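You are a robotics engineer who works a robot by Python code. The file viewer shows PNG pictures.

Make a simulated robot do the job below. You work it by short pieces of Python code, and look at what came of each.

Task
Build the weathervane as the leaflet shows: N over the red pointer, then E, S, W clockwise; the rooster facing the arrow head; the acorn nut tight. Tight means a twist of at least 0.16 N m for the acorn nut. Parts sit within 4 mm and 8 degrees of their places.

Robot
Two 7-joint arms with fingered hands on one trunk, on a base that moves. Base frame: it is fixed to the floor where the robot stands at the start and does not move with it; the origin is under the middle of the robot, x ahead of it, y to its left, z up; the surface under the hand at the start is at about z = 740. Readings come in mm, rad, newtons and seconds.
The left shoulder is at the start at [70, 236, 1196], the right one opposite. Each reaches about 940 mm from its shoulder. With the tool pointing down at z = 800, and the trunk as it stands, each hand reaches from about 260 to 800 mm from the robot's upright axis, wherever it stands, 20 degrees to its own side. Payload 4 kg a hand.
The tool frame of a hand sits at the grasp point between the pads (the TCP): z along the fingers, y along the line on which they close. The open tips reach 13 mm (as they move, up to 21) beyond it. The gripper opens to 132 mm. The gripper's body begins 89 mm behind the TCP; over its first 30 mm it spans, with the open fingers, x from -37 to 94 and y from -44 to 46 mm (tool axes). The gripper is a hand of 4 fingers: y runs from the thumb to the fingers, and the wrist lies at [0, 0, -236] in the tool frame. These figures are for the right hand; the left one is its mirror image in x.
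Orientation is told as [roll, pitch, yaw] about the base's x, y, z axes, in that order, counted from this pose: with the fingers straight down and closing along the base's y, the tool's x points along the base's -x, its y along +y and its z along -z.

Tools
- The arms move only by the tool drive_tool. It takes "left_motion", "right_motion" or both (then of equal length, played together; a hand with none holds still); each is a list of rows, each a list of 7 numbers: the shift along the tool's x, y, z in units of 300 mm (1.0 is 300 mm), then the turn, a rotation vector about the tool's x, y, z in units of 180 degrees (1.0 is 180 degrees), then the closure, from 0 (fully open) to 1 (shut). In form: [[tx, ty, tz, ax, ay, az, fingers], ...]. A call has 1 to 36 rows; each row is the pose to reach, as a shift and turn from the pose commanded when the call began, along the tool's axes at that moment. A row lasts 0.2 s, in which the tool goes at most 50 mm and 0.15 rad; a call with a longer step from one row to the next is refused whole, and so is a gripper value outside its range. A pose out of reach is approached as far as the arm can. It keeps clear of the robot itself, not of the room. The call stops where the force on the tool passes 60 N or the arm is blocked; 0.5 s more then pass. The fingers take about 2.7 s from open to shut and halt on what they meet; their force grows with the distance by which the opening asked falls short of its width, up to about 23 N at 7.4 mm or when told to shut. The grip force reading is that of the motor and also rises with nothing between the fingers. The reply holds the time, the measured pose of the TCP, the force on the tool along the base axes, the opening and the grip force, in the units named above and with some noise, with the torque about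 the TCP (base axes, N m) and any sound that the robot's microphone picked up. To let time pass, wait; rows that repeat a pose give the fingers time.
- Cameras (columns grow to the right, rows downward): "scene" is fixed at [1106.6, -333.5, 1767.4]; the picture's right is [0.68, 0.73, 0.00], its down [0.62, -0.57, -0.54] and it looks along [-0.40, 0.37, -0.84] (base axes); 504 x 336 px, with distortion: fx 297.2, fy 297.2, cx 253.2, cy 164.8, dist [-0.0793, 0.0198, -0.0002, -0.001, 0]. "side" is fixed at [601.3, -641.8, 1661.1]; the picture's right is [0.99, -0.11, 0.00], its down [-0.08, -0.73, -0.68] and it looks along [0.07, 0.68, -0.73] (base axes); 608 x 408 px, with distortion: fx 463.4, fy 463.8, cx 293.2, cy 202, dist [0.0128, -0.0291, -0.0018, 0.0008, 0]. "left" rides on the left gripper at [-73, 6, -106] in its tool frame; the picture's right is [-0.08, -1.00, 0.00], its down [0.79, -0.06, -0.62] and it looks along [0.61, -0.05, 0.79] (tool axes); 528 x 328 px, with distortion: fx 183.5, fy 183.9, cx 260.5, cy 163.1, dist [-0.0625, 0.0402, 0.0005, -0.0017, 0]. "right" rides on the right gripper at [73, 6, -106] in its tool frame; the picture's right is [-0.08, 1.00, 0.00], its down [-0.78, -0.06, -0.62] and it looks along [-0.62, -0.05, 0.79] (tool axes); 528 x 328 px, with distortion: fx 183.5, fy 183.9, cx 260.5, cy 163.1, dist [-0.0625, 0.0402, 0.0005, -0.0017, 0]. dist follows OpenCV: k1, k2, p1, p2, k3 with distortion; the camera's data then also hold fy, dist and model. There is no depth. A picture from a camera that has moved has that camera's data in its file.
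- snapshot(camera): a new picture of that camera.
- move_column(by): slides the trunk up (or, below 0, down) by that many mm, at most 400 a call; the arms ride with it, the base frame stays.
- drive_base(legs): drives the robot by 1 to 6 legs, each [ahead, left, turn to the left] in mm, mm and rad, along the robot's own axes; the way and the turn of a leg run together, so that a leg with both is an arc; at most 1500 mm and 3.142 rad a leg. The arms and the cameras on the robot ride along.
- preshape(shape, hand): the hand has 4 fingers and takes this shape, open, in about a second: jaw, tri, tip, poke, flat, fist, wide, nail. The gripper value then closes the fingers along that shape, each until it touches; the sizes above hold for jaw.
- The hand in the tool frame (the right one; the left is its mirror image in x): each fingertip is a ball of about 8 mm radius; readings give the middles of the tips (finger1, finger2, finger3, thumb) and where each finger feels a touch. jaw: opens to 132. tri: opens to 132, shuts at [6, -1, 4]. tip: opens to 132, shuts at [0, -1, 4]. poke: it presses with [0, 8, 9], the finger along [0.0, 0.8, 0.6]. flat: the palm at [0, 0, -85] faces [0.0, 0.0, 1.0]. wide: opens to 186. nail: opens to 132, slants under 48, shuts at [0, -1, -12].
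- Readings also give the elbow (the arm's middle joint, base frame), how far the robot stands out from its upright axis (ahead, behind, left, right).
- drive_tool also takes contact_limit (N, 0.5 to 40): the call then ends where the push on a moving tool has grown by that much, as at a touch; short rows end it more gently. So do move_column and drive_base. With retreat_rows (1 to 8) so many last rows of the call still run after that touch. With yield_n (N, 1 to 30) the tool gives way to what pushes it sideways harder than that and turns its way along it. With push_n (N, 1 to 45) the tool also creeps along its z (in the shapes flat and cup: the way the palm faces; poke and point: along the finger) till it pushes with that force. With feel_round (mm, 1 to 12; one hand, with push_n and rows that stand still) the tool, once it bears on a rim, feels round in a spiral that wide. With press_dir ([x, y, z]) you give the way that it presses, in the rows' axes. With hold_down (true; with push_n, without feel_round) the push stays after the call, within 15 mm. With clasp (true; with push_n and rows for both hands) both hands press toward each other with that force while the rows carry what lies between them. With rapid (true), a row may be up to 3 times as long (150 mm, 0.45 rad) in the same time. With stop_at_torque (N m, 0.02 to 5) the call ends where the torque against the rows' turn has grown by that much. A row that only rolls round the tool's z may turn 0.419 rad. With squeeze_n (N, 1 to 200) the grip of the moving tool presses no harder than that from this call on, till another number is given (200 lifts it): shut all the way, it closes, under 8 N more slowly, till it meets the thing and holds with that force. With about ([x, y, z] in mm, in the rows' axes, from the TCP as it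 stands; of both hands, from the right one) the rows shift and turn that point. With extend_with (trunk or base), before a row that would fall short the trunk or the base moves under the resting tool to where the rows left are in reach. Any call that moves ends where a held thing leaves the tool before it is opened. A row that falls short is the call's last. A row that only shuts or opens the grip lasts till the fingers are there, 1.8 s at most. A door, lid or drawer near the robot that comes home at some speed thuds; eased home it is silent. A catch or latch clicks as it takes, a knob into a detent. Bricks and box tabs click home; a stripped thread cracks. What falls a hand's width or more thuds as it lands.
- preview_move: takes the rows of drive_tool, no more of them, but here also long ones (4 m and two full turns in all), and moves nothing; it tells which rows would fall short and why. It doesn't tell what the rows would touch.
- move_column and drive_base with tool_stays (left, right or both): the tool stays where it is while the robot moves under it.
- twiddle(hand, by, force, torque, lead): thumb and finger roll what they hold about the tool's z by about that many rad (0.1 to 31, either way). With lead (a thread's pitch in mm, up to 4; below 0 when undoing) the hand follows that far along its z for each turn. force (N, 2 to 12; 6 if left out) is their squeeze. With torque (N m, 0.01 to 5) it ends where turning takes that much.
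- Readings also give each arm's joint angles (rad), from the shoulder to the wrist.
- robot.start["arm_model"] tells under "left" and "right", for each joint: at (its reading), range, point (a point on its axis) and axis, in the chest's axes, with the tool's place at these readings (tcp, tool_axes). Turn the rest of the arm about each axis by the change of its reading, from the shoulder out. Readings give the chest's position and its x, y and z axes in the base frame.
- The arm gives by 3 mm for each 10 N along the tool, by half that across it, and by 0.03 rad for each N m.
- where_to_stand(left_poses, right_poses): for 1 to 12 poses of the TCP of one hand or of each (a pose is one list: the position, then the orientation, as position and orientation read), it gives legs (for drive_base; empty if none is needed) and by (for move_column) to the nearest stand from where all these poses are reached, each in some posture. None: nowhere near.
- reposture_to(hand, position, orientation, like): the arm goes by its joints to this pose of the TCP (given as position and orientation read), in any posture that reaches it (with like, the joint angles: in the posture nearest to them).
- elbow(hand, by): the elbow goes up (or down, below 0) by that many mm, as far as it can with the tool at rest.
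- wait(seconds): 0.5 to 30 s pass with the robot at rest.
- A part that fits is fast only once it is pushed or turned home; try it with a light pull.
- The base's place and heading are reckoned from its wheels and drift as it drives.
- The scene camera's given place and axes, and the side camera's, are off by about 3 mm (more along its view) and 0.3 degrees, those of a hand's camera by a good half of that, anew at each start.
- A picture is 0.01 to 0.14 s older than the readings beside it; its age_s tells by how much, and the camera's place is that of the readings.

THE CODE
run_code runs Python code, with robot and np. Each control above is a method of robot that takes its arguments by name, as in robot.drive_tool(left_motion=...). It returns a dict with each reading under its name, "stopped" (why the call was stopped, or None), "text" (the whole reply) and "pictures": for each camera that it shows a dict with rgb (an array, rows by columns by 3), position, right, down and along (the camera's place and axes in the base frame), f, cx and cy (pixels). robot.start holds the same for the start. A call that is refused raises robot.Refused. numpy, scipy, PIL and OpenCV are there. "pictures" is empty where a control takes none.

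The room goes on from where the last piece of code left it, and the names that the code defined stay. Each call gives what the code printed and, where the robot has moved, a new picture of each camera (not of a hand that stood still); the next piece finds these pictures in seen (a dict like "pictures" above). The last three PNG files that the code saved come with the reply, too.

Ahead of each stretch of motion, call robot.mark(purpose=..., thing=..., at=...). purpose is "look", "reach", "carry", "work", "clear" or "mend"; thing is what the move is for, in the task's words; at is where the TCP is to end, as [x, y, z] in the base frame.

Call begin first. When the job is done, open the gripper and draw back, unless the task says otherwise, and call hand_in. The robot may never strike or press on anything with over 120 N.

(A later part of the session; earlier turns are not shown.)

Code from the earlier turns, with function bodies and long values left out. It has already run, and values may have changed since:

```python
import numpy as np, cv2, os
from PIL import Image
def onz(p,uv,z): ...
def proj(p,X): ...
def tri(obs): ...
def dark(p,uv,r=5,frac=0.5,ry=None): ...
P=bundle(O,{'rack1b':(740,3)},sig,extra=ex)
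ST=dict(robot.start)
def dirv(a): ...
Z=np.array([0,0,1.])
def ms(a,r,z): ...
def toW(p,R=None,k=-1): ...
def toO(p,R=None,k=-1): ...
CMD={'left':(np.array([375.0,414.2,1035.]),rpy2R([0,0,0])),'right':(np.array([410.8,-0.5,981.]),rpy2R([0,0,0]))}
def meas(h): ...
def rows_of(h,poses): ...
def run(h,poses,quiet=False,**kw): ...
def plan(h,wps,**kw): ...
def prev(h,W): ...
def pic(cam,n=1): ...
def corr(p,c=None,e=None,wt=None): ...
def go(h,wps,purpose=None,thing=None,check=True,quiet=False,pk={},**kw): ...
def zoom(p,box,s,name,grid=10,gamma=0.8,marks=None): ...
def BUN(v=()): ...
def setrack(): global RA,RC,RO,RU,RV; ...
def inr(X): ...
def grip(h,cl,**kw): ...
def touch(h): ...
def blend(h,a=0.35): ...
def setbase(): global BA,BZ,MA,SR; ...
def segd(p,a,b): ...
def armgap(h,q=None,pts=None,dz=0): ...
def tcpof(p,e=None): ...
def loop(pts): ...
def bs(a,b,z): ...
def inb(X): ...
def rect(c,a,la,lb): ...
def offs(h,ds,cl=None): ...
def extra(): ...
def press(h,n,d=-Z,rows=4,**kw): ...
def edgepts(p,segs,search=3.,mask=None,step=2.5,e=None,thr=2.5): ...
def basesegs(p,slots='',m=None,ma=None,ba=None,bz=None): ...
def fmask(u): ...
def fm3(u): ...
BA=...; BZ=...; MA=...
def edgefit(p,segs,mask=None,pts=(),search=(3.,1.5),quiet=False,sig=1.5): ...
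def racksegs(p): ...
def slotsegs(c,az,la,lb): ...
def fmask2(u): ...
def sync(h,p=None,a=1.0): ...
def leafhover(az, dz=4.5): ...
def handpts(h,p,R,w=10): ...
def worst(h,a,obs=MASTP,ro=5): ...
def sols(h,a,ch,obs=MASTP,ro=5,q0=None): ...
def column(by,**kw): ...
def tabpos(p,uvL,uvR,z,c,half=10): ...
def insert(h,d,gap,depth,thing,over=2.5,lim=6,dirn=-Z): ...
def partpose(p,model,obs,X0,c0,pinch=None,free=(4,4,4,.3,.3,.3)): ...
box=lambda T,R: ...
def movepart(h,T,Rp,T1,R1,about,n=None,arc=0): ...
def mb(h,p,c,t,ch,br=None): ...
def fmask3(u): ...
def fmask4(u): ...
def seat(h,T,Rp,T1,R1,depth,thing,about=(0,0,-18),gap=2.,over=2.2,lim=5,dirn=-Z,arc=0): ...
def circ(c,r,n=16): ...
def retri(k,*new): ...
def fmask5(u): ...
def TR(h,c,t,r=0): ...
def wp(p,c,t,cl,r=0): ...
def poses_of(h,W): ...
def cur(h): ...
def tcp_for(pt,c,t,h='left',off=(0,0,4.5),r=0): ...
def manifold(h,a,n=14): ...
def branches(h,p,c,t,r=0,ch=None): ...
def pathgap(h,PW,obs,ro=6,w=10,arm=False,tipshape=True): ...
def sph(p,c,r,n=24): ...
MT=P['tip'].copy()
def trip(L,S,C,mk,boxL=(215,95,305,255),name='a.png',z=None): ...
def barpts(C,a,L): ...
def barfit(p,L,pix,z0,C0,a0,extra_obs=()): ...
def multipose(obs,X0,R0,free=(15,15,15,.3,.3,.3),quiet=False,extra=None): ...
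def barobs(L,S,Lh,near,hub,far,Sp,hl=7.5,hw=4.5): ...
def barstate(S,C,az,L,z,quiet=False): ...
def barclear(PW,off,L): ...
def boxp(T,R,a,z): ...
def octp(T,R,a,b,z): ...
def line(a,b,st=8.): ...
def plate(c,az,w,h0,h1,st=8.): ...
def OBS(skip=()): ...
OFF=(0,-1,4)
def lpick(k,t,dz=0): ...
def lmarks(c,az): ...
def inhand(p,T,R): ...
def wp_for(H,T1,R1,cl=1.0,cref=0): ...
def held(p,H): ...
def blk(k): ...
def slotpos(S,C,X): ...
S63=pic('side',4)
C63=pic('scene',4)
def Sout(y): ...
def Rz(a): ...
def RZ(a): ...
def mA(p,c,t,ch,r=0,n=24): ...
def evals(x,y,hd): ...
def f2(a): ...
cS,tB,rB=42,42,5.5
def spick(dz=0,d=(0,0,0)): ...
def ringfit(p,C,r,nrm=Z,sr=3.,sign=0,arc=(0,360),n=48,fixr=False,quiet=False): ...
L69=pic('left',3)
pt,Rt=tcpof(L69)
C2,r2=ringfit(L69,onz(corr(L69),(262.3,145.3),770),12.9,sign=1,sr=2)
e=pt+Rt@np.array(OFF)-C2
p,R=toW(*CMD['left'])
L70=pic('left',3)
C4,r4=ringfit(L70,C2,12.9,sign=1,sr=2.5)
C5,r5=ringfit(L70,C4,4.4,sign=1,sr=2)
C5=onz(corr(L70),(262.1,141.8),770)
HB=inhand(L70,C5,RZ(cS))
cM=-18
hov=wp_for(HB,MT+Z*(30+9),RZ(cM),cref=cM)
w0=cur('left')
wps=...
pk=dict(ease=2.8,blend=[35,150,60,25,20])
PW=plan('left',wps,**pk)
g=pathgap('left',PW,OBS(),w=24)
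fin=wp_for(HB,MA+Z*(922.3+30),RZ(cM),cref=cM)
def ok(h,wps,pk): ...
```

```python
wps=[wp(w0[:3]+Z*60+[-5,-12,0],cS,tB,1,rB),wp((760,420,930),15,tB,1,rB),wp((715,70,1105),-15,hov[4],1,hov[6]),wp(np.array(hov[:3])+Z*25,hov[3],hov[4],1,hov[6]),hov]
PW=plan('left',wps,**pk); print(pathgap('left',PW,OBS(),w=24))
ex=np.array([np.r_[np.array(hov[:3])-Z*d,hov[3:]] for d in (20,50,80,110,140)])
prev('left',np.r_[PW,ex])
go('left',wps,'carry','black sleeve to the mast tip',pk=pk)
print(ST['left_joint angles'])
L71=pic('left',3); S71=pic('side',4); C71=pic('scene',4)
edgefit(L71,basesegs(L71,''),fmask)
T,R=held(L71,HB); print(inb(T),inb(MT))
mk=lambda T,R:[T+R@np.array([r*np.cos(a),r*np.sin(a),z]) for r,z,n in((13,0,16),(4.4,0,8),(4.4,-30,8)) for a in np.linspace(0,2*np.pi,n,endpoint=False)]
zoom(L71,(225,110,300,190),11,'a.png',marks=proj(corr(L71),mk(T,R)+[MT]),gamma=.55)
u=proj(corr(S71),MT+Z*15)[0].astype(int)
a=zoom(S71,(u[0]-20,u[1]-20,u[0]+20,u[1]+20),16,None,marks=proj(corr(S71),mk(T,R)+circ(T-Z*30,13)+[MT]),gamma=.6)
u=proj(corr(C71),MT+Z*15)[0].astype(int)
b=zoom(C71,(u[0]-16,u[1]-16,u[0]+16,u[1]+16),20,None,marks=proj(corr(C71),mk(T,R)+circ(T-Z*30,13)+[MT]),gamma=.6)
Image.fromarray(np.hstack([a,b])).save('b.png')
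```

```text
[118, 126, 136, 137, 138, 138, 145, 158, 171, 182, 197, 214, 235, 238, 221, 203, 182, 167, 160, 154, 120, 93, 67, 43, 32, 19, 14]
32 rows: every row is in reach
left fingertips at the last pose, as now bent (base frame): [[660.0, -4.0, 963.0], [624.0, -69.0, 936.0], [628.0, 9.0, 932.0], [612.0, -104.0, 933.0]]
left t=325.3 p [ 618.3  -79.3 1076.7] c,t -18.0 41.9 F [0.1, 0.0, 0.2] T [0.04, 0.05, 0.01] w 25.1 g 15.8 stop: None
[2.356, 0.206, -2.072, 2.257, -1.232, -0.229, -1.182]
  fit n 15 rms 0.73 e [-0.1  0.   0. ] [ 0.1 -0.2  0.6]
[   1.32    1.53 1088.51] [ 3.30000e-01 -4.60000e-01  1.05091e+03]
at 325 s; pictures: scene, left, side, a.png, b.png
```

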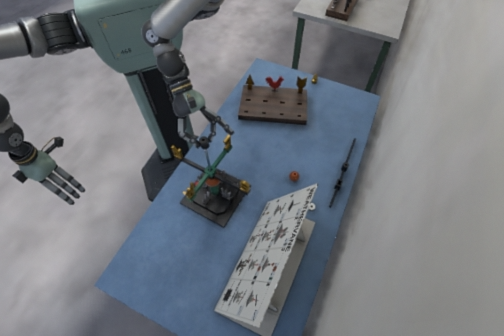

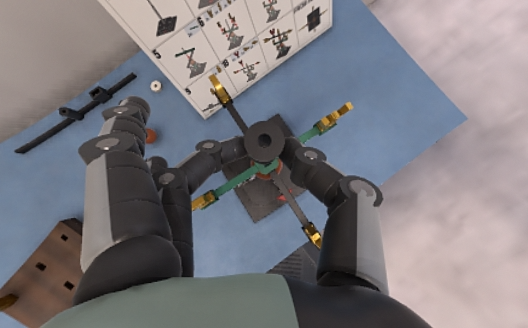

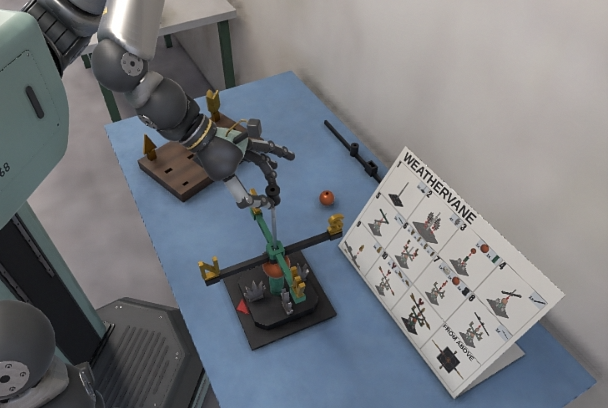

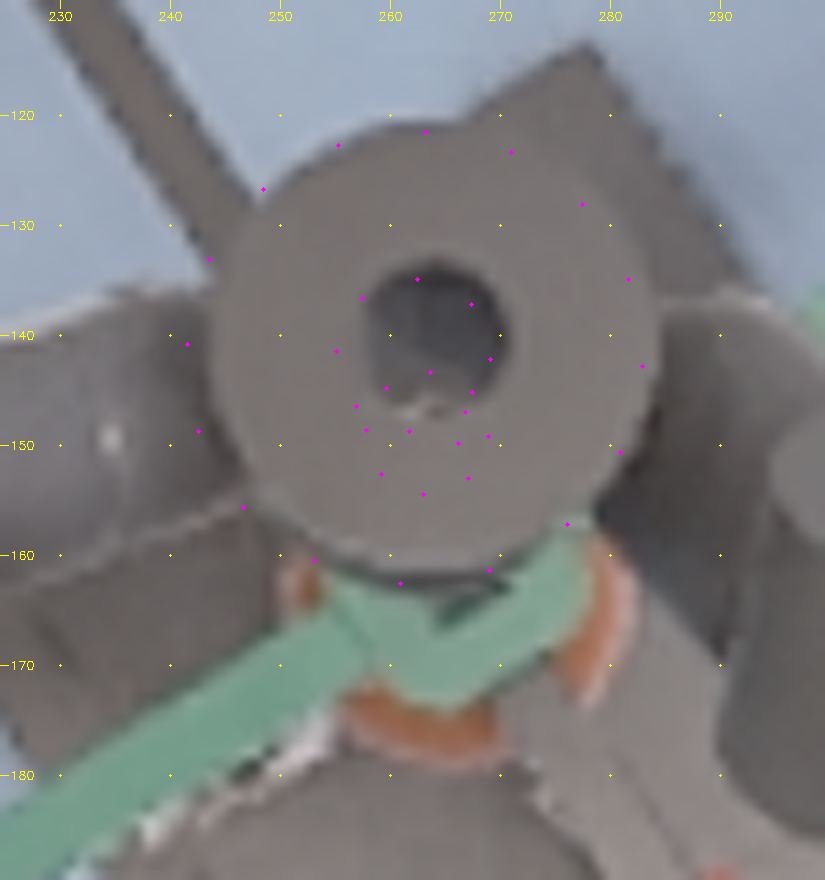

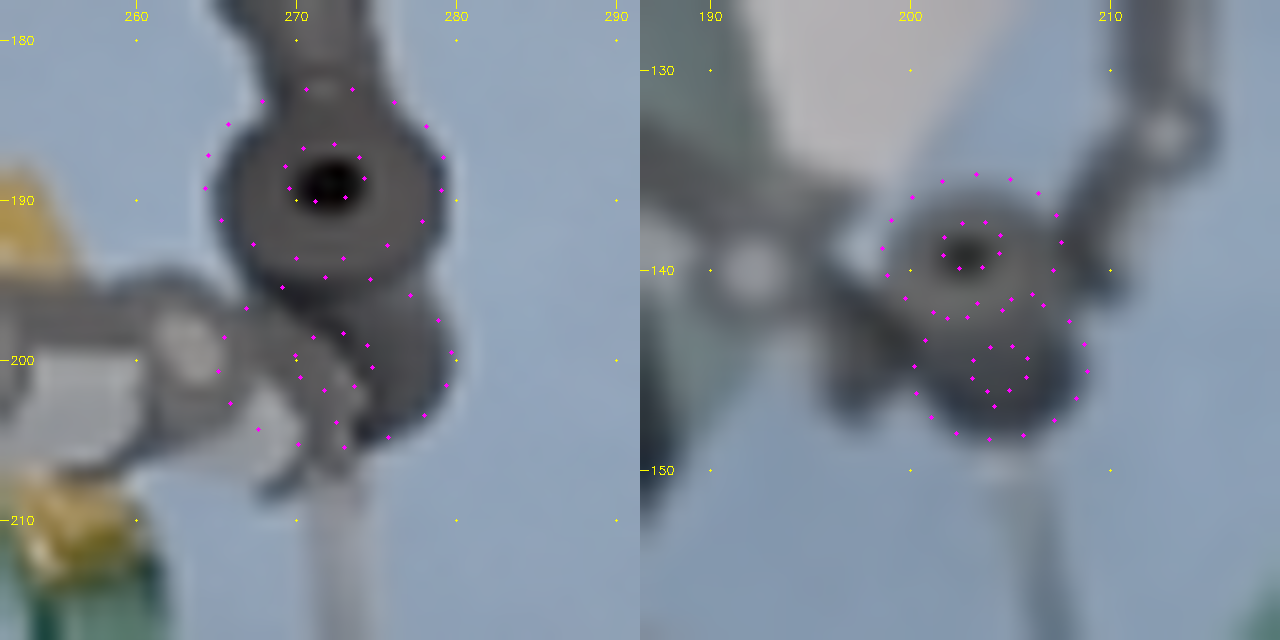

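```python
us=dark(S71,(272.1,189),3); uc=dark(C71,(202.8,139.3),2); print(us,uc)
Ct,_=ringfit(L71,onz(corr(L71),(264.1,140.6),1088),4.4,sign=1,sr=2,arc=(-110,70)); ul=proj(corr(L71),Ct)[0]
Xt,e=tri([(corr(S71),us),(corr(C71),uc)]); print('fixed',inb(Xt),e)
Xt2,e=tri([(corr(S71),us),(corr(C71),uc),(corr(L71),ul)]); print('all',inb(Xt2),e)
B0=T-Z*30
Bs,_=ringfit(S71,B0,13,sign=1,sr=2,arc=(-75,30),fixr=True); Bc,_=ringfit(C71,B0,13,sign=1,sr=2,arc=(-100,50),fixr=True)
Ts,rs=ringfit(S71,Xt,13,sign=1,sr=2,arc=(-10,50)); 
Xb,e=tri([(corr(S71),proj(corr(S71),Bs)[0]),(corr(C71),proj(corr(C71),Bc)[0])]); print('bottom',inb(Xb),e,inb(Bs),inb(Bc))
zoom(L71,(245,128,285,170),20,'a.png',gamma=.9)
g=L71['f32'].mean(2); print(np.round(g[131:168,264]).astype(int))
zoom(L71,(195,70,365,255),5,'b.png',marks=proj(corr(L71),[x for s in basesegs(L71) for x in s[:2]]+rect(MA+Z*922.3,BA,15,15)+blk('E')+blk('W')+blk('N')+blk('S')))
```

```text
(np.float64(272.0851945954119), np.float64(189.15160487648816)) (np.float64(202.83438487820163), np.float64(139.40536282106638))
  ring [ 623.06  -83.46 1088.  ] r 4.27 uv [263.92 139.97] n 48 med 0.09
fixed [ 1.31000e+00 -6.00000e-02  1.08765e+03] [array([0.07, 0.1 ]), array([ 0.01, -0.07])]
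all [ 1.49000e+00 -1.40000e-01  1.08782e+03] [array([0.18, 0.03]), array([ 0.03, -0.06]), array([0.28, 0.36])]
  ring [ 622.65  -82.61 1058.51] r 13.00 uv [272.74 200.31] n 48 med 0.11
  ring [ 622.73  -82.08 1058.51] r 13.00 uv [204.64 145.08] n 48 med 0.01
  ring [ 470.97  -83.01 1087.65] r 163.92 uv [183.56 196.12] n 40 med 0.27
bottom [   1.74    1.37 1058.1 ] [array([-0.05, -0.07]), array([-0.01,  0.05])] [1.62000e+00 8.30000e-01 1.05851e+03] [   1.87    1.31 1058.51]
[64 66 43 23 16 19 24 25 25 27 28 32 39 40 49 63 47 65 68 68 68 69 68 69
 69 68 70 71 71 78 70 33 36 54 59 63 74]
at 325 s; pictures: a.png, b.png
```

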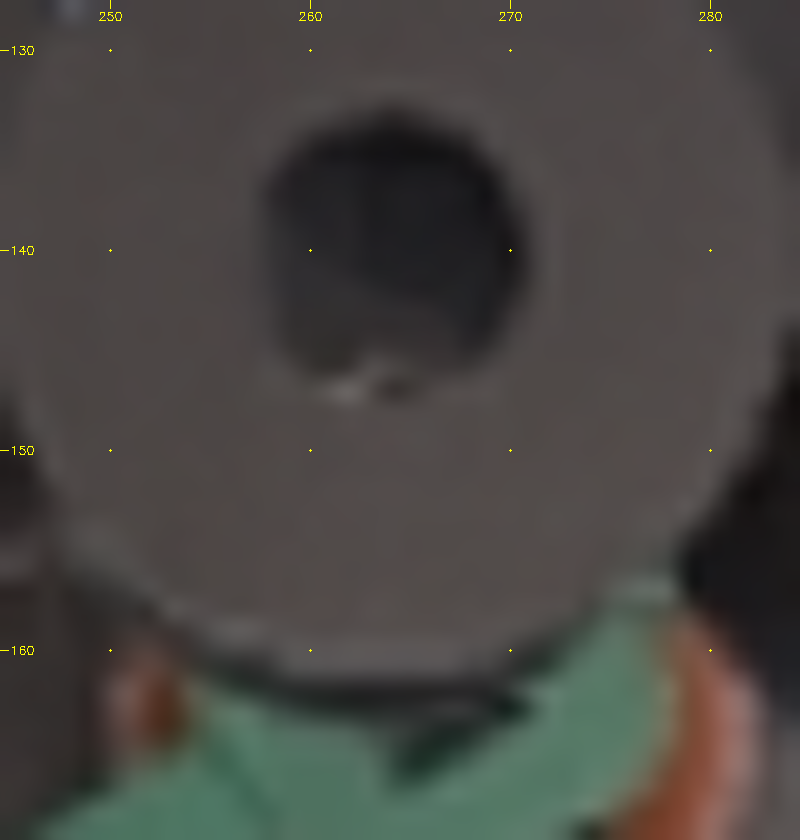

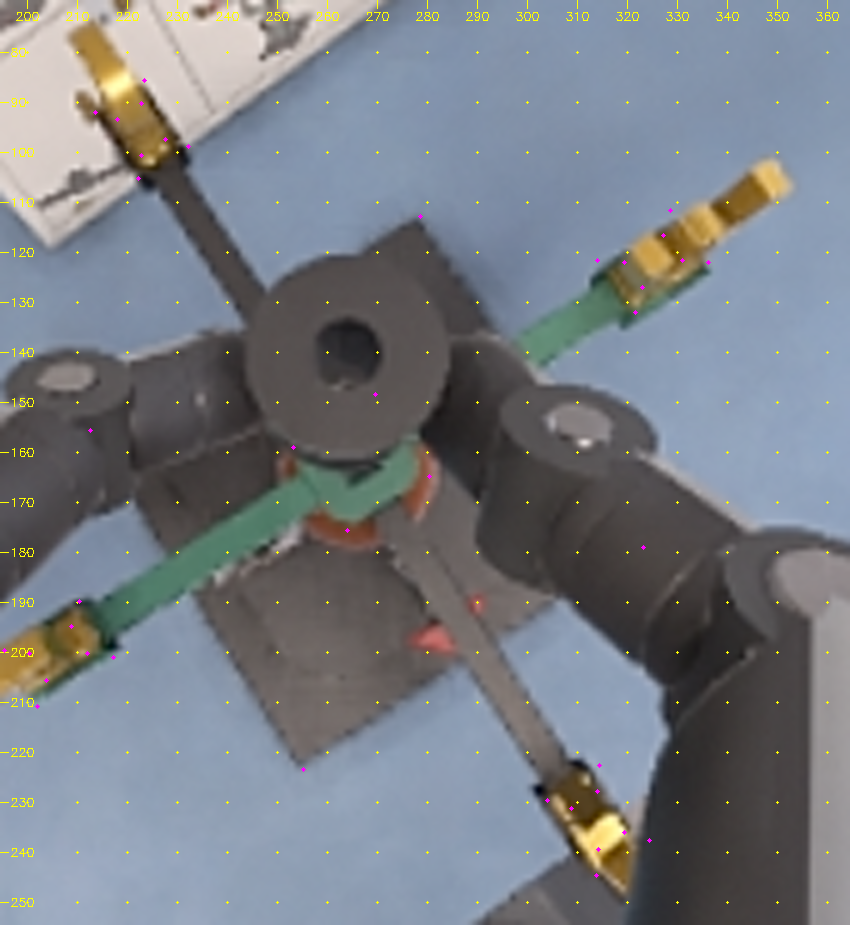

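```python
def axpose(top,bot,c):
    z=(top-bot)/np.linalg.norm(top-bot); x=dirv(c)-z*(z@dirv(c)); x/=np.linalg.norm(x); return np.stack([x,np.cross(z,x),z],1)
def mastxy(z): s=(z-BZ)/(MT[2]-BZ); return np.r_[(MA*(1-s)+MT*s)[:2],z]
def thread(top,R,L,zb,thing,lim=6,gap=3.,step=14,d=(0,0,0),R1=None):
    """top,R: the held part now; L its length; zb: where its bottom is to end"""
    R1=RZ(np.degrees(np.arctan2(R[1,0],R[0,0]))) if R1 is None else R1
    ps=movepart('left',top,R,MT+Z*(gap+L)+d,R1,(0,0,-L)); p,Rt,cl=ps[-1]; b0=MT+Z*gap
    zs=[MT[2]+a for a in (1.2,-1,-4,-9)]; z=zs[-1]
    if zb<z-3:
        zs+=list(np.linspace(z,zb+3,int(np.ceil((z-zb-3)/step))+1)[1:])+[zb+.8,zb,zb]
    else: zs=[a for a in zs if a>zb+1]+[zb,zb]
    ps+=[(p+mastxy(z)-b0,Rt,cl) for z in zs]
    robot.mark(purpose='carry',thing=thing,at=[float(a) for a in toO(ps[-1][0])])
    r=run('left',ps,contact_limit=lim); extra(); left=toW(*meas('left'))[0]-ps[-1][0]; print('  off the last row',left.round(1)); return left
Xt=bs(1.4,-0.1,1087.7); Xb=bs(1.7,1.2,1057.8); Rs=axpose(Xt,Xb,cM)
thread(Xt,Rs,30,922.5,'black sleeve down the mast')
print(ST['left_joint angles'])
```

```text
left t=332.0 p [617.3 -80.7 942.6] c,t -17.9 43.0 F [0.7, 2.5, 0.3] T [-0.04, 0.0, 0.0] w 24.4 g 15.7 stop: None
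    []
  off the last row [-0.7  1.1  1. ]
[2.054, 0.065, -2.269, 2.203, -1.18, -0.599, -1.033]
at 332 s; pictures: scene, left, side
```

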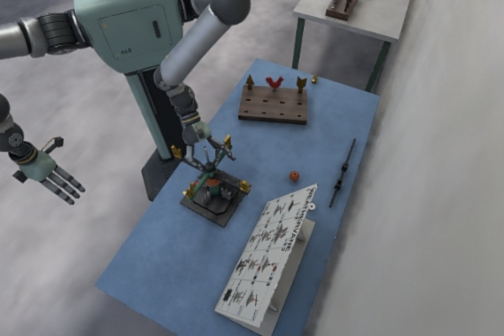

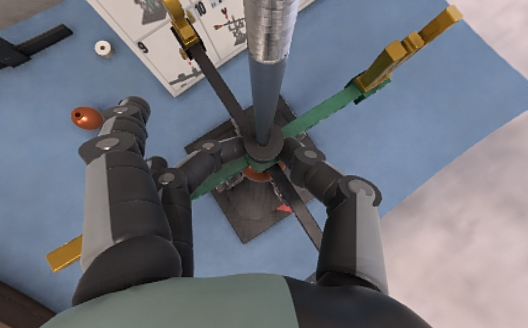

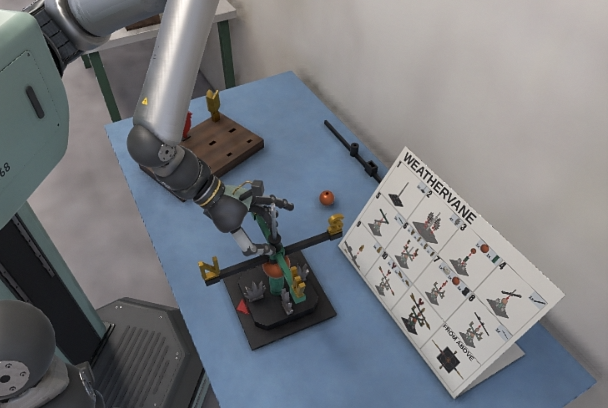

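```python
robot.mark(purpose='clear',thing='black sleeve',at=[float(a) for a in meas('left')[0]])
grip('left',0.6); sync('left')
L72=pic('left',3); S72=pic('side',3); edgefit(L72,basesegs(L72,''),fmask)
print(P['smtop'],P['smc'])
cB,tBl,rBl=0,35,3.5
def bpick(dz=0): return tcp_for(np.array([P['smc'][0],P['smc'][1],757.5+dz]),cB,tBl,off=OFF,r=rBl)
w0=cur('left')
wps=[wp(w0[:3]+Z*75-dirv(w0[3])*42,w0[3],w0[4],.56,w0[6]),wp((640,60,1030),-14,40,.52,rBl),wp(bpick(130)+[-30,-20,0],cB,tBl,.5,rBl),wp(bpick(48),cB,tBl,.5,rBl)]
pk=dict(ease=2.5,blend=[30,60,60,20])
PW=plan('left',wps,**pk); print(pathgap('left',PW,OBS())); prev('left',np.r_[PW,[wp(bpick(0),cB,tBl,.5,rBl)]])
Cs,rs=ringfit(L72,MA+Z*952.5,13,sign=1,sr=3,arc=(90,250))
```

```text
left t=333.7 p [617.  -80.9 942.6] c,t -17.8 42.9 F [-0.4, -0.7, 0.6] T [-0.02, -0.02, 0.0] w 52.5 g 0.2 stop: None
{'left_fingertips': [[-22.4, 101.7, -12.5], [0.3, 33.9, 5.5], [23.3, 97.6, -7.7], [-0.1, -36.2, 3.0]]} {}
  sync [-1.   0.9  1. ] [3.1 1.1 0.9]
  fit n 11 rms 0.37 e [-0.4  0.3  0.1] [-0.3 -0.5 -0. ]
[776.28358764 190.56583091 775.54563443] [777.06308297 191.17321352 757.01076511]
[-9, 3, 9, 23, 34, 48, 51, 54, 64, 83, 99, 98, 87, 82, 82]
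16 rows: every row is in reach
left fingertips at the last pose, as now bent (base frame): [[790.0, 287.0, 789.0], [780.0, 221.0, 758.0], [754.0, 285.0, 759.0], [778.0, 151.0, 755.0]]
  ring [623.57 -85.18 952.5 ] r 15.46 uv [262.48 134.3 ] n 33 med 0.10
at 334 s; pictures: scene, left, side
```

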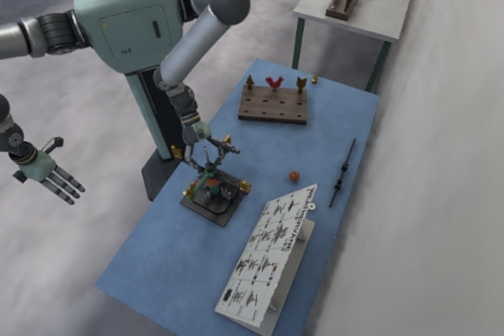

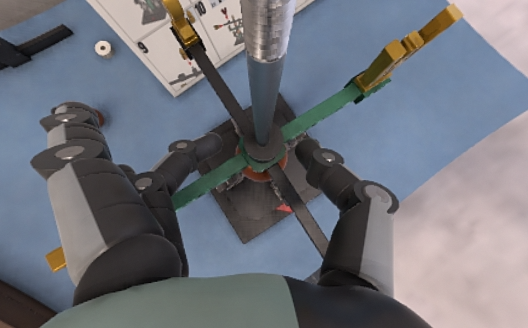

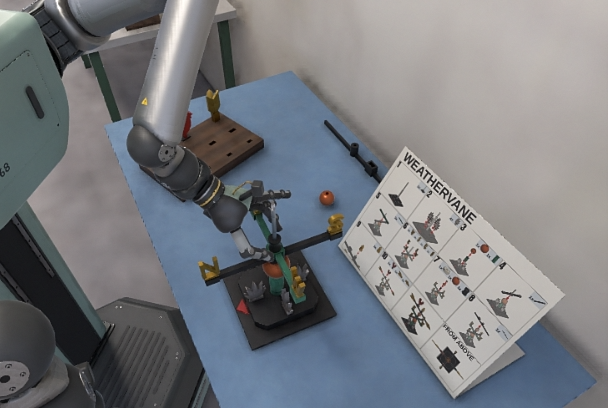

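```python
wps=[wp(w0[:3]+Z*50-dirv(w0[3])*6,w0[3],w0[4],.56,w0[6]),wp(w0[:3]+Z*92-dirv(w0[3])*45,w0[3],w0[4],.54,w0[6]),wp((640,60,1035),-14,40,.52,rBl),wp(bpick(130)+[-30,-20,0],cB,tBl,.5,rBl),wp(bpick(48),cB,tBl,.5,rBl)]
pk=dict(ease=2.5,blend=[25,30,60,60,20])
PW=plan('left',wps,**pk); g=pathgap('left',PW,OBS()); print(g); prev('left',np.r_[PW,[wp(bpick(0),cB,tBl,.5,rBl)]]); assert min(g[2:])>12
go('left',wps,'reach','small ball',pk=pk)
L73=pic('left',3); S73=pic('side',4); C73=pic('scene',4)
X=P['smc']
zoom(L73,(220,100,305,185),10,'a.png',marks=proj(corr(L73),sph(L73,X,19)+circ(P['smtop'],4.4,8)),gamma=.7)
u=proj(corr(S73),ms(0,0,960))[0].astype(int)
zoom(S73,(u[0]-25,u[1]-35,u[0]+25,u[1]+30),12,'b.png',marks=proj(corr(S73),circ(MA+Z*952.3,13)))
print(ST['left_joint angles'])
```

```text
[-6, 7, 16, 34, 26, 42, 53, 55, 57, 69, 86, 101, 97, 87, 82, 82]
17 rows: every row is in reach
left fingertips at the last pose, as now bent (base frame): [[790.0, 287.0, 789.0], [780.0, 221.0, 758.0], [754.0, 285.0, 759.0], [778.0, 151.0, 755.0]]
left t=337.5 p [775.4 192.4 807.5] c,t -0.1 35.1 F [0.2, 1.0, 0.5] T [0.01, 0.01, -0.03] w 64.5 g 0.0 stop: None
[1.595, 1.007, -2.169, 1.847, -0.742, -0.705, -2.136]
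at 338 s; pictures: scene, left, side, a.png, b.png
```

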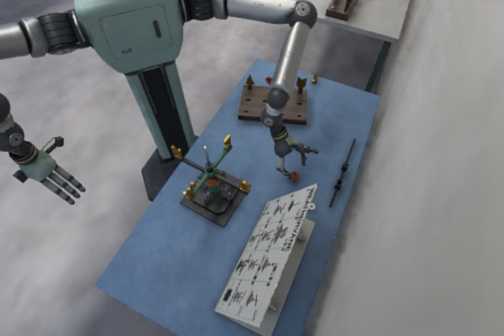

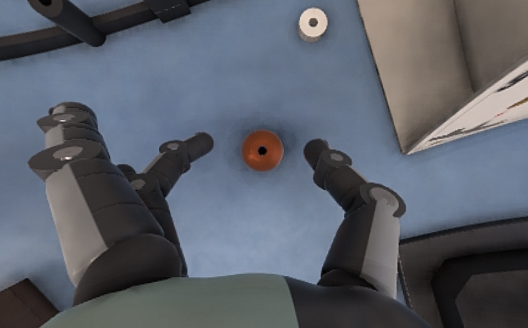

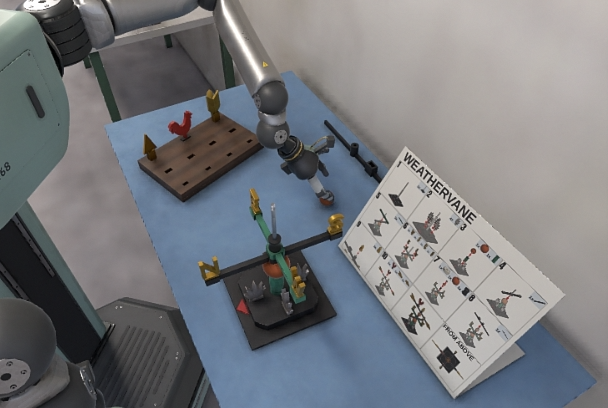

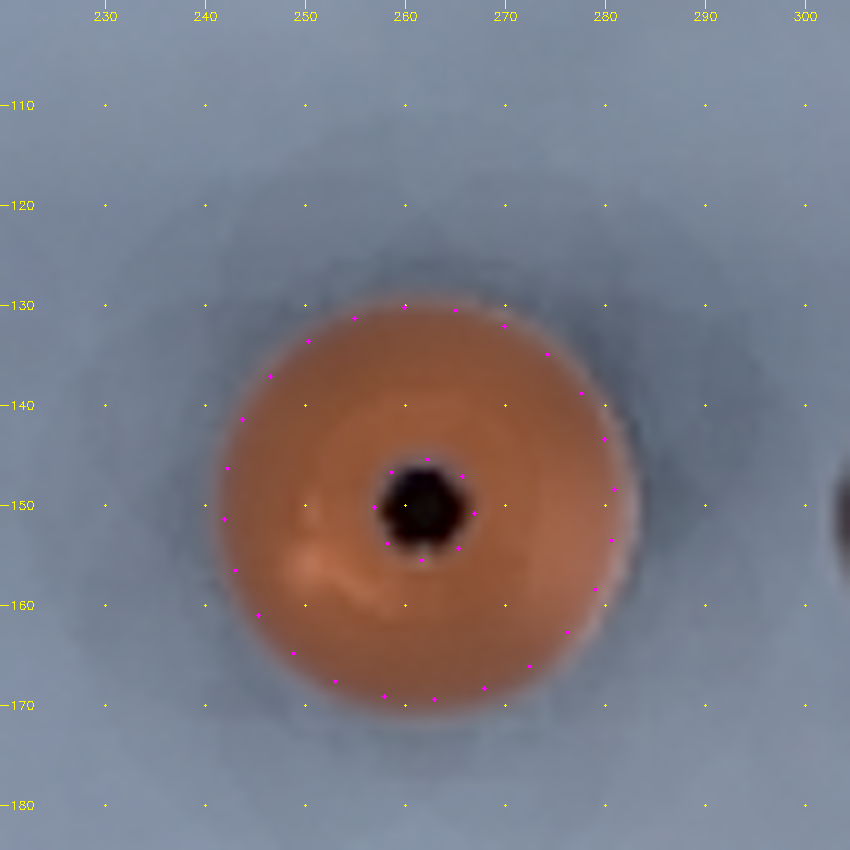

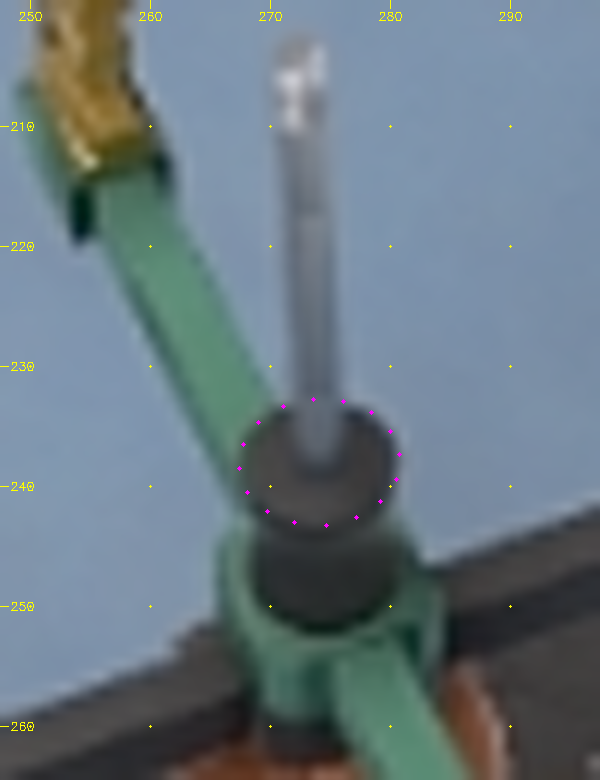

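```python
Cb,rb=ringfit(L73,onz(corr(L73),(262.2,150.3),759),20.4,sr=2.5)
ub=dark(L73,(262,150.3),7); 
us=dark(S63,(326.5,193),3); uc=dark(C63,proj(corr(C63),P['smtop'])[0],2)
Xtop,e=tri([(corr(L73),ub),(corr(S63),us)]); print('top',Xtop.round(1),e)
def sphfit(p,C,r,**kw):
    n=corr(p)['position']-C; n/=np.linalg.norm(n); C2,r2=ringfit(p,C,r,nrm=n,**kw); return proj(corr(p),C2)[0],r2
u1,r1=sphfit(S63,Cb,20); u2,r2=sphfit(L72,Cb,20)
Xc,e=tri([(corr(L73),proj(corr(L73),Cb)[0]),(corr(S63),u1),(corr(L72),u2)]); print('centre',Xc.round(1),e)
u=u1.astype(int); a=zoom(S63,(u[0]-12,u[1]-12,u[0]+12,u[1]+12),24,None,marks=proj(corr(S63),sph(S63,Xc,20)))
u=u2.astype(int); b=zoom(L72,(u[0]-24,u[1]-24,u[0]+24,u[1]+24),12,None,marks=proj(corr(L72),sph(L72,Xc,20)))
Image.fromarray(np.hstack([a,b])).save('a.png')
```

```text
ring [776.53 190.58 759.  ] r 19.83 uv [262.04 150.52] n 48 med 0.21
top [776.6 190.6 775. ] [array([ 0.07, -0.28]), array([-0.1, -0. ])]
  ring [776.46 189.61 758.09] r 19.65 uv [326.22 197.64] n 46 med 0.12
  ring [776.52 190.02 758.5 ] r 19.75 uv [ 88.29 117.8 ] n 41 med 0.34
centre [776.7 190.5 757.6] [array([ 0.12, -0.13]), array([ 0.02, -0.12]), array([0.21, 0.14])]
at 338 s; pictures: a.png
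```

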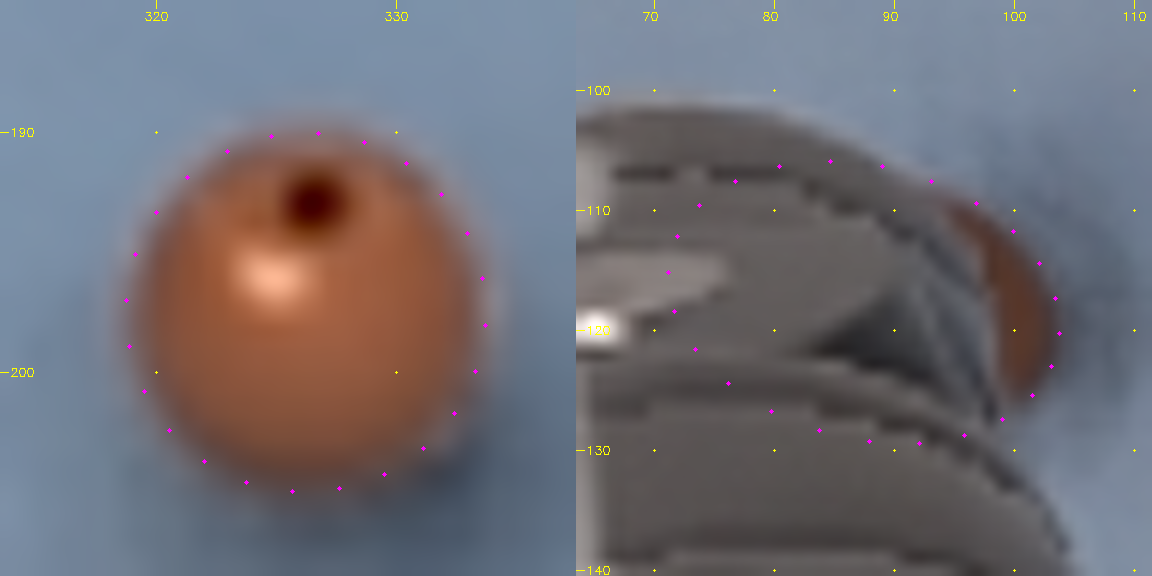

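```python
P['smc']=np.array([776.6,190.5,757.6]); sync('left')
go('left',[wp(bpick(0.3),cB,tBl,.56,rBl)],'reach','small ball',contact_limit=5)
L74=pic('left',3); ub=dark(L74,(261,147),9); C2=onz(corr(L74),ub,775)
pt,Rt=tcpof(L74); e=pt+Rt@np.array(OFF)-C2+Z*17.4; print(ub,e.round(1)); assert np.abs(e).max()<4
p,R=toW(*CMD['left'])
robot.mark(purpose='reach',thing='small ball: pinch',at=[float(a) for a in toO(p-e)])
run('left',([(p-e*.8,R,.60)] if np.linalg.norm(e)>1 else [])+[(p-e*.8,R,1.0)],squeeze_n=16); touch('left')
L75=pic('left',3); S75=pic('side',3)
ub=dark(L75,ub,9); C5=onz(corr(L75),ub,775); print(C5.round(1),ub)
zoom(L75,(220,105,305,190),10,'a.png',marks=proj(corr(L75),sph(L75,C5-Z*17.4,20)+circ(C5,4.4,8)+circ(C5-Z*35,4.4,8)),gamma=.7)
```

```text
sync [ 0.7  0.4 -1.3] [-2.9 -1.3 -1.4]
left t=340.3 p [774.7 191.6 761.5] c,t -0.1 35.1 F [-0.1, 0.3, 0.1] T [-0.02, 0.01, -0.01] w 58.5 g 0.1 stop: None
(np.float64(259.36857656097214), np.float64(148.10332737960763)) [ 1.2 -0.3  1.1]
left t=342.0 p [772.7 191.  761. ] c,t -0.1 35.1 F [0.4, 0.0, -0.6] T [-0.02, 0.02, -0.02] w 34.8 g 16.0 stop: None
{'left_fingertips': [[-22.9, 95.0, -5.7], [0.6, 22.9, 4.5], [23.1, 99.1, -9.2], [0.1, -28.8, 3.5]], 'left_touch': [None, [-0.2, 17.4, 3.4], None, [-0.3, -21.0, 3.2]]} {}
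[775.  188.8 775. ] (np.float64(260.79842181572764), np.float64(145.97092013422116))
at 342 s; pictures: scene, left, side, a.png
```

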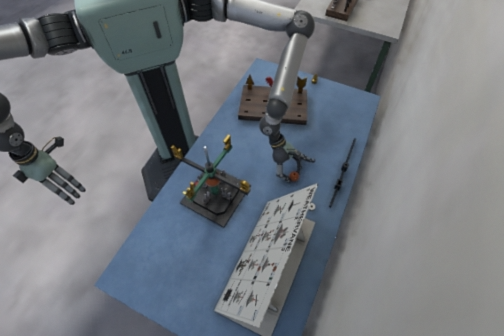

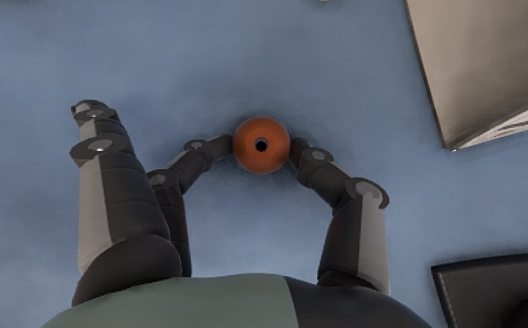

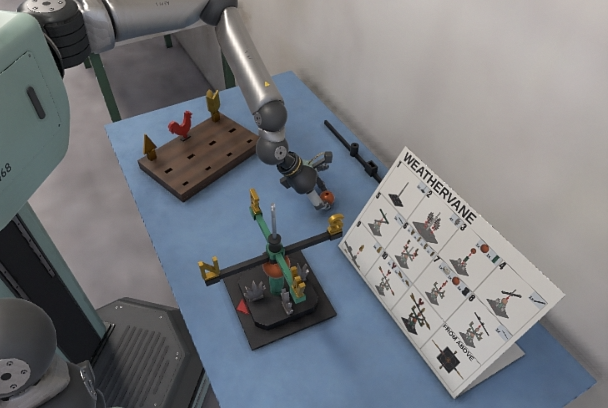

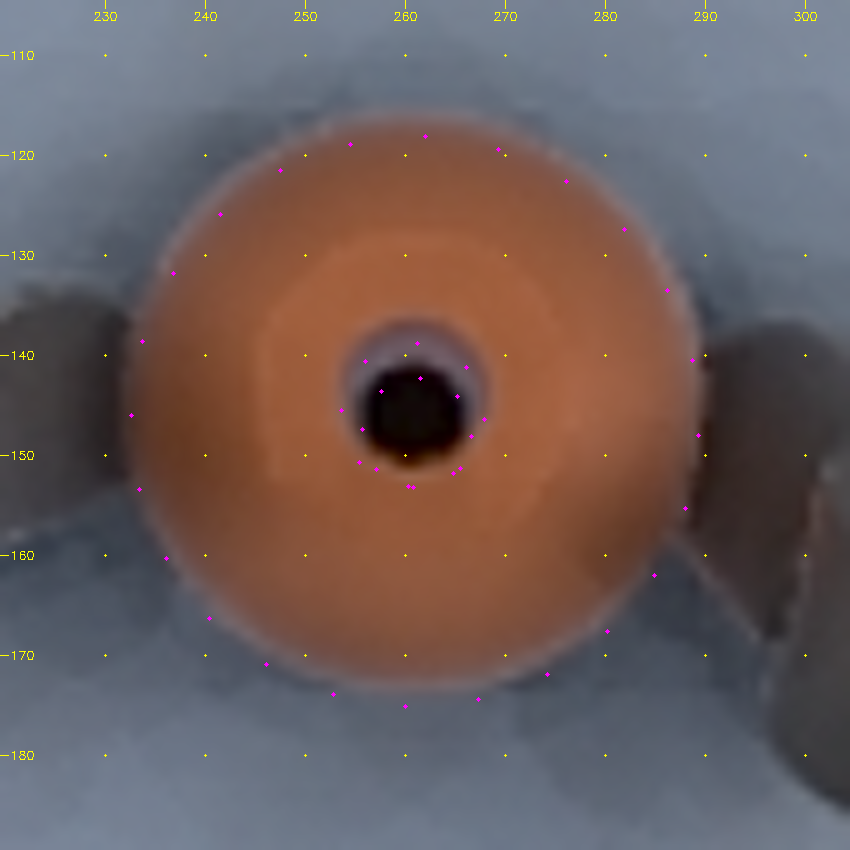

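```python
C5=onz(corr(L75),(260.9,143.6),775); HBl=inhand(L75,C5,RZ(cB)); print(HBl[0].round(1))
cM=-14; hov=wp_for(HBl,MT+Z*(35+8),RZ(cM),cref=cM); print(np.round(hov,1))
w0=cur('left')
wps=[wp(w0[:3]+Z*90+[-3,-5,0],cB,tBl,1,rBl),wp((725,85,1075),-10,hov[4],1,hov[6]),wp(np.array(hov[:3])+Z*30+[12,15,0],hov[3],hov[4],1,hov[6]),hov]
pk=dict(ease=2.8,blend=[45,60,22,20])
PW=plan('left',wps,**pk); print(pathgap('left',PW,OBS(),w=36)); print(PW[-6:,:3].round())
ex=np.array([np.r_[np.array(hov[:3])-Z*d,hov[3:]] for d in (20,50,80,110)])
prev('left',np.r_[PW,ex])
fin=wp_for(HBl,MA+Z*(952.3+35),RZ(cM),cref=cM); print(pathgap('left',[fin],np.array(line(ms(0,0,1010),ms(0,0,1047))),ro=4,w=36))
```

```text
[-11.5  -0.4  -9.5]
[ 6.1830e+02 -8.2100e+01  1.0796e+03 -1.4100e+01  3.5100e+01  1.0000e+00
  3.3000e+00]
[87, 89, 95, 98, 101, 112, 120, 124, 131, 109, 85, 61, 43, 35, 23, 21]
[[ 691.   31. 1087.]
 [ 670.   -4. 1095.]
 [ 648.  -38. 1103.]
 [ 629.  -68. 1103.]
 [ 621.  -79. 1086.]
 [ 618.  -82. 1080.]]
20 rows: every row is in reach
left fingertips at the last pose, as now bent (base frame): [[656.0, 1.0, 993.0], [626.0, -64.0, 967.0], [619.0, 15.0, 968.0], [612.0, -113.0, 966.0]]
[23]
at 342 s; pictures: scene, side
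```

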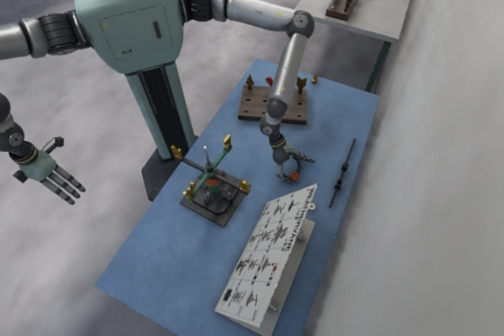

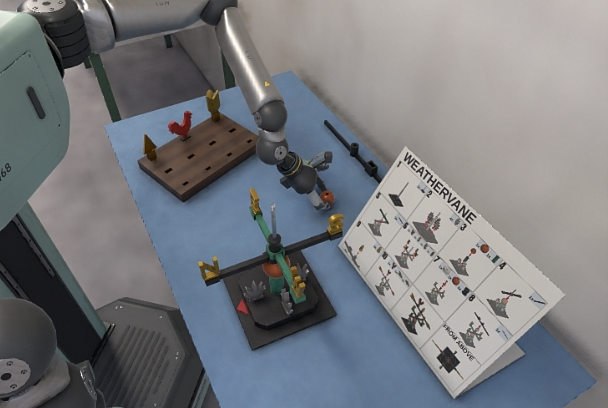

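```python
go('left',wps,'carry','small ball to the mast tip',pk=pk)
print(ST['left_joint angles'])
L76=pic('left',3); S76=pic('side',4); C76=pic('scene',4)
edgefit(L76,basesegs(L76,''),fmask)
T,R=held(L76,HBl); print(inb(T),inb(MT))
mk=lambda T,R,L:[T+R@np.array([r*np.cos(a),r*np.sin(a),z]) for r,z,n in((4.4,0,8),(4.4,-L,8)) for a in np.linspace(0,2*np.pi,n,endpoint=False)]
zoom(L76,(225,108,300,183),11,'a.png',marks=proj(corr(L76),mk(T,R,35)+sph(L76,T-Z*17.4,20)+[MT]),gamma=.7)
u=proj(corr(S76),MT+Z*20)[0].astype(int)
a=zoom(S76,(u[0]-20,u[1]-20,u[0]+20,u[1]+20),16,None,marks=proj(corr(S76),mk(T,R,35)+sph(S76,T-Z*17.4,20)+[MT]),gamma=.6)
u=proj(corr(C76),MT+Z*20)[0].astype(int)
b=zoom(C76,(u[0]-16,u[1]-16,u[0]+16,u[1]+16),20,None,marks=proj(corr(C76),mk(T,R,35)+sph(C76,T-Z*17.4,20)+[MT]),gamma=.6)
Image.fromarray(np.hstack([a,b])).save('b.png')
```

```text
left t=346.4 p [ 616.2  -84.5 1079.6] c,t -14.2 35.1 F [0.7, 0.5, 0.2] T [-0.02, 0.0, 0.03] w 34.4 g 16.2 stop: None
[2.356, 0.232, -2.046, 2.168, -1.215, -0.063, -1.215]
  fit n 13 rms 0.47 e [-0.2  0.1  0. ] [-0.1 -0.3  0.1]
[-2.11000e+00 -7.20000e-01  1.09407e+03] [ 3.30000e-01 -4.60000e-01  1.05091e+03]
at 346 s; pictures: scene, left, side, a.png, b.png
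```

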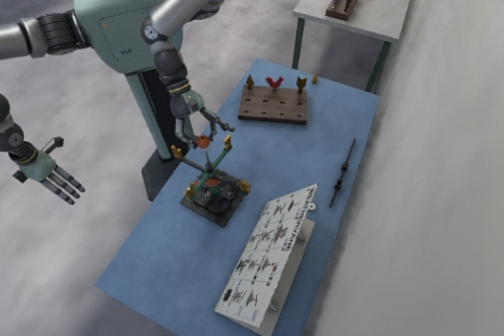

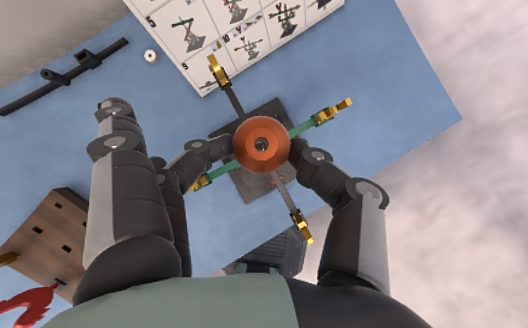

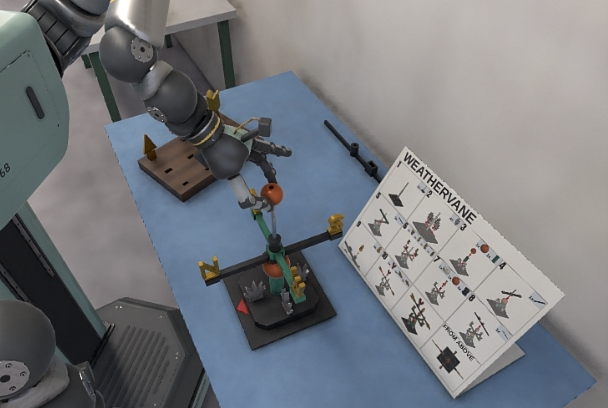

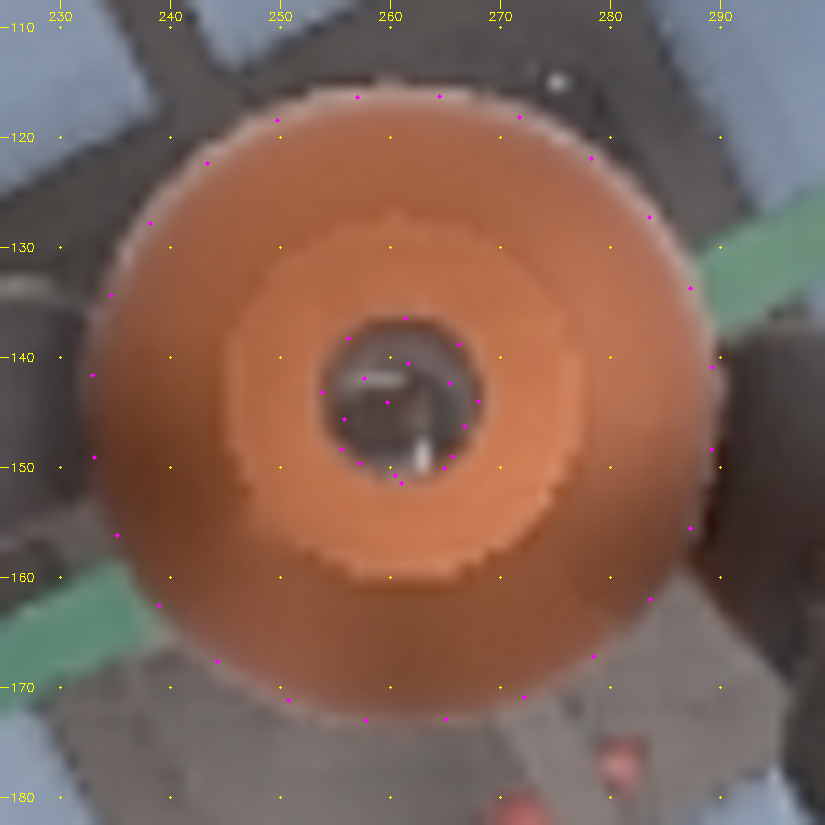

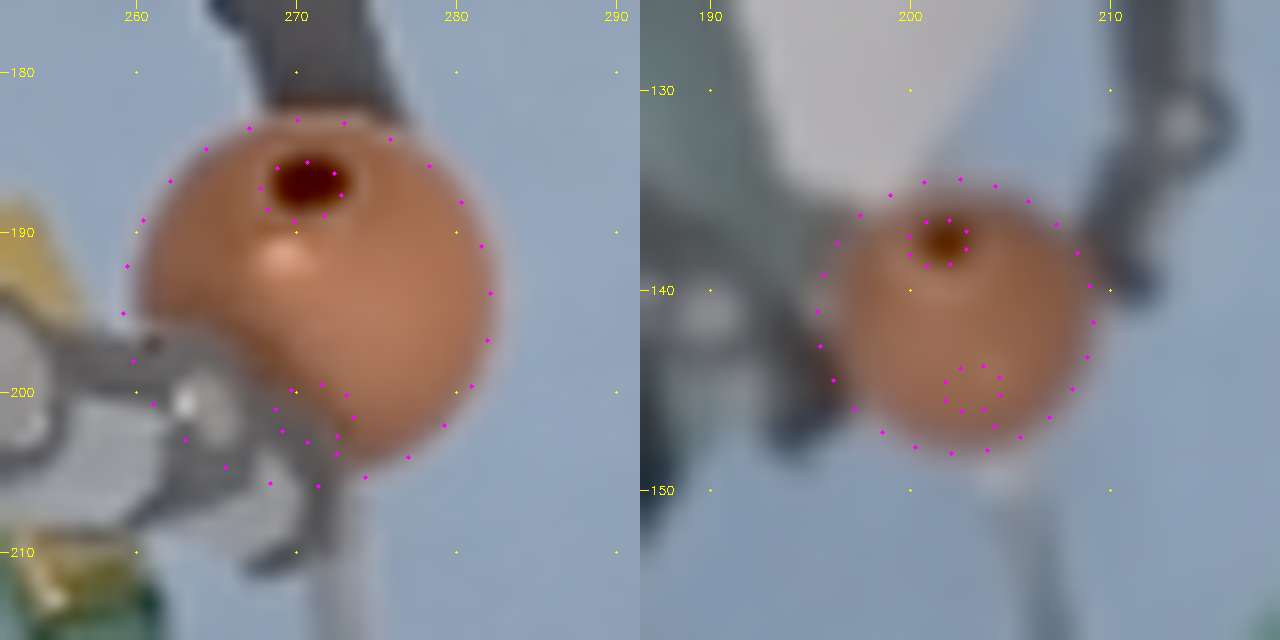

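```python
us=dark(S76,(271,187),3); uc=dark(C76,(201.8,137.6),2)
Xt,e=tri([(corr(S76),us),(corr(C76),uc)]); print('top',inb(Xt),e)
u1,r1=sphfit(S76,T-Z*17.4,20,sr=2); u2,r2=sphfit(C76,T-Z*17.4,20,sr=2)
Xc,e=tri([(corr(S76),u1),(corr(C76),u2)]); print('centre',inb(Xc),e)
print('tip by hand cam',inb(onz(corr(L76),(258.9,146.2),MT[2])),'bottom by hand cam',inb(onz(corr(L76),(260.9,146.1),1059)),'top',inb(onz(corr(L76),(260.9,143.6),1094)))
zoom(L76,(250,133,272,155),35,'a.png',gamma=.8,grid=2)
```

```text
top [-8.60000e-01  4.40000e-01  1.09435e+03] [array([-0.11, -0.16]), array([-0.01,  0.12])]
  ring [ 620.69  -84.64 1077.27] r 19.80 uv [271.32 193.94] n 45 med 0.11
  ring [ 620.63  -84.52 1076.19] r 19.35 uv [202.72 141.51] n 44 med 0.11
centre [-7.00000e-01 -4.20000e-01  1.07681e+03] [array([0.09, 0.12]), array([ 0.01, -0.09])]
tip by hand cam [-9.10000e-01  9.80000e-01  1.05091e+03] bottom by hand cam [-1.990e+00 -4.600e-01  1.059e+03] top [-2.100e+00 -7.200e-01  1.094e+03]
at 346 s; pictures: a.png
```

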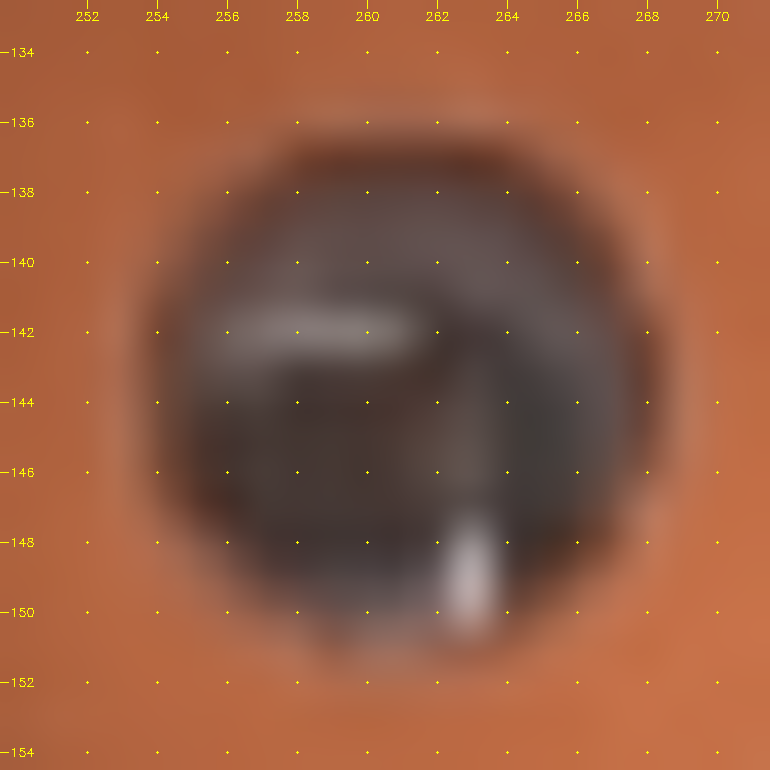

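```python
Xt=bs(-0.85,-1.0,1094.2); Xb=bs(-0.8,-0.85,1059.2); Rs=axpose(Xt,Xb,cM)
thread(Xt,Rs,35,951.5,'small ball down the mast')
print(ST['left_joint angles'])
```

```text
left t=351.9 p [617.9 -80.4 973.6] c,t -13.9 35.3 F [1.3, 0.3, 2.6] T [-0.02, -0.04, -0.02] w 34.4 g 15.7 stop: None
    []
  off the last row [-1.2  0.8  1.7]
[2.145, 0.138, -2.187, 2.154, -1.154, -0.323, -1.127]
at 352 s; pictures: scene, left, side
```

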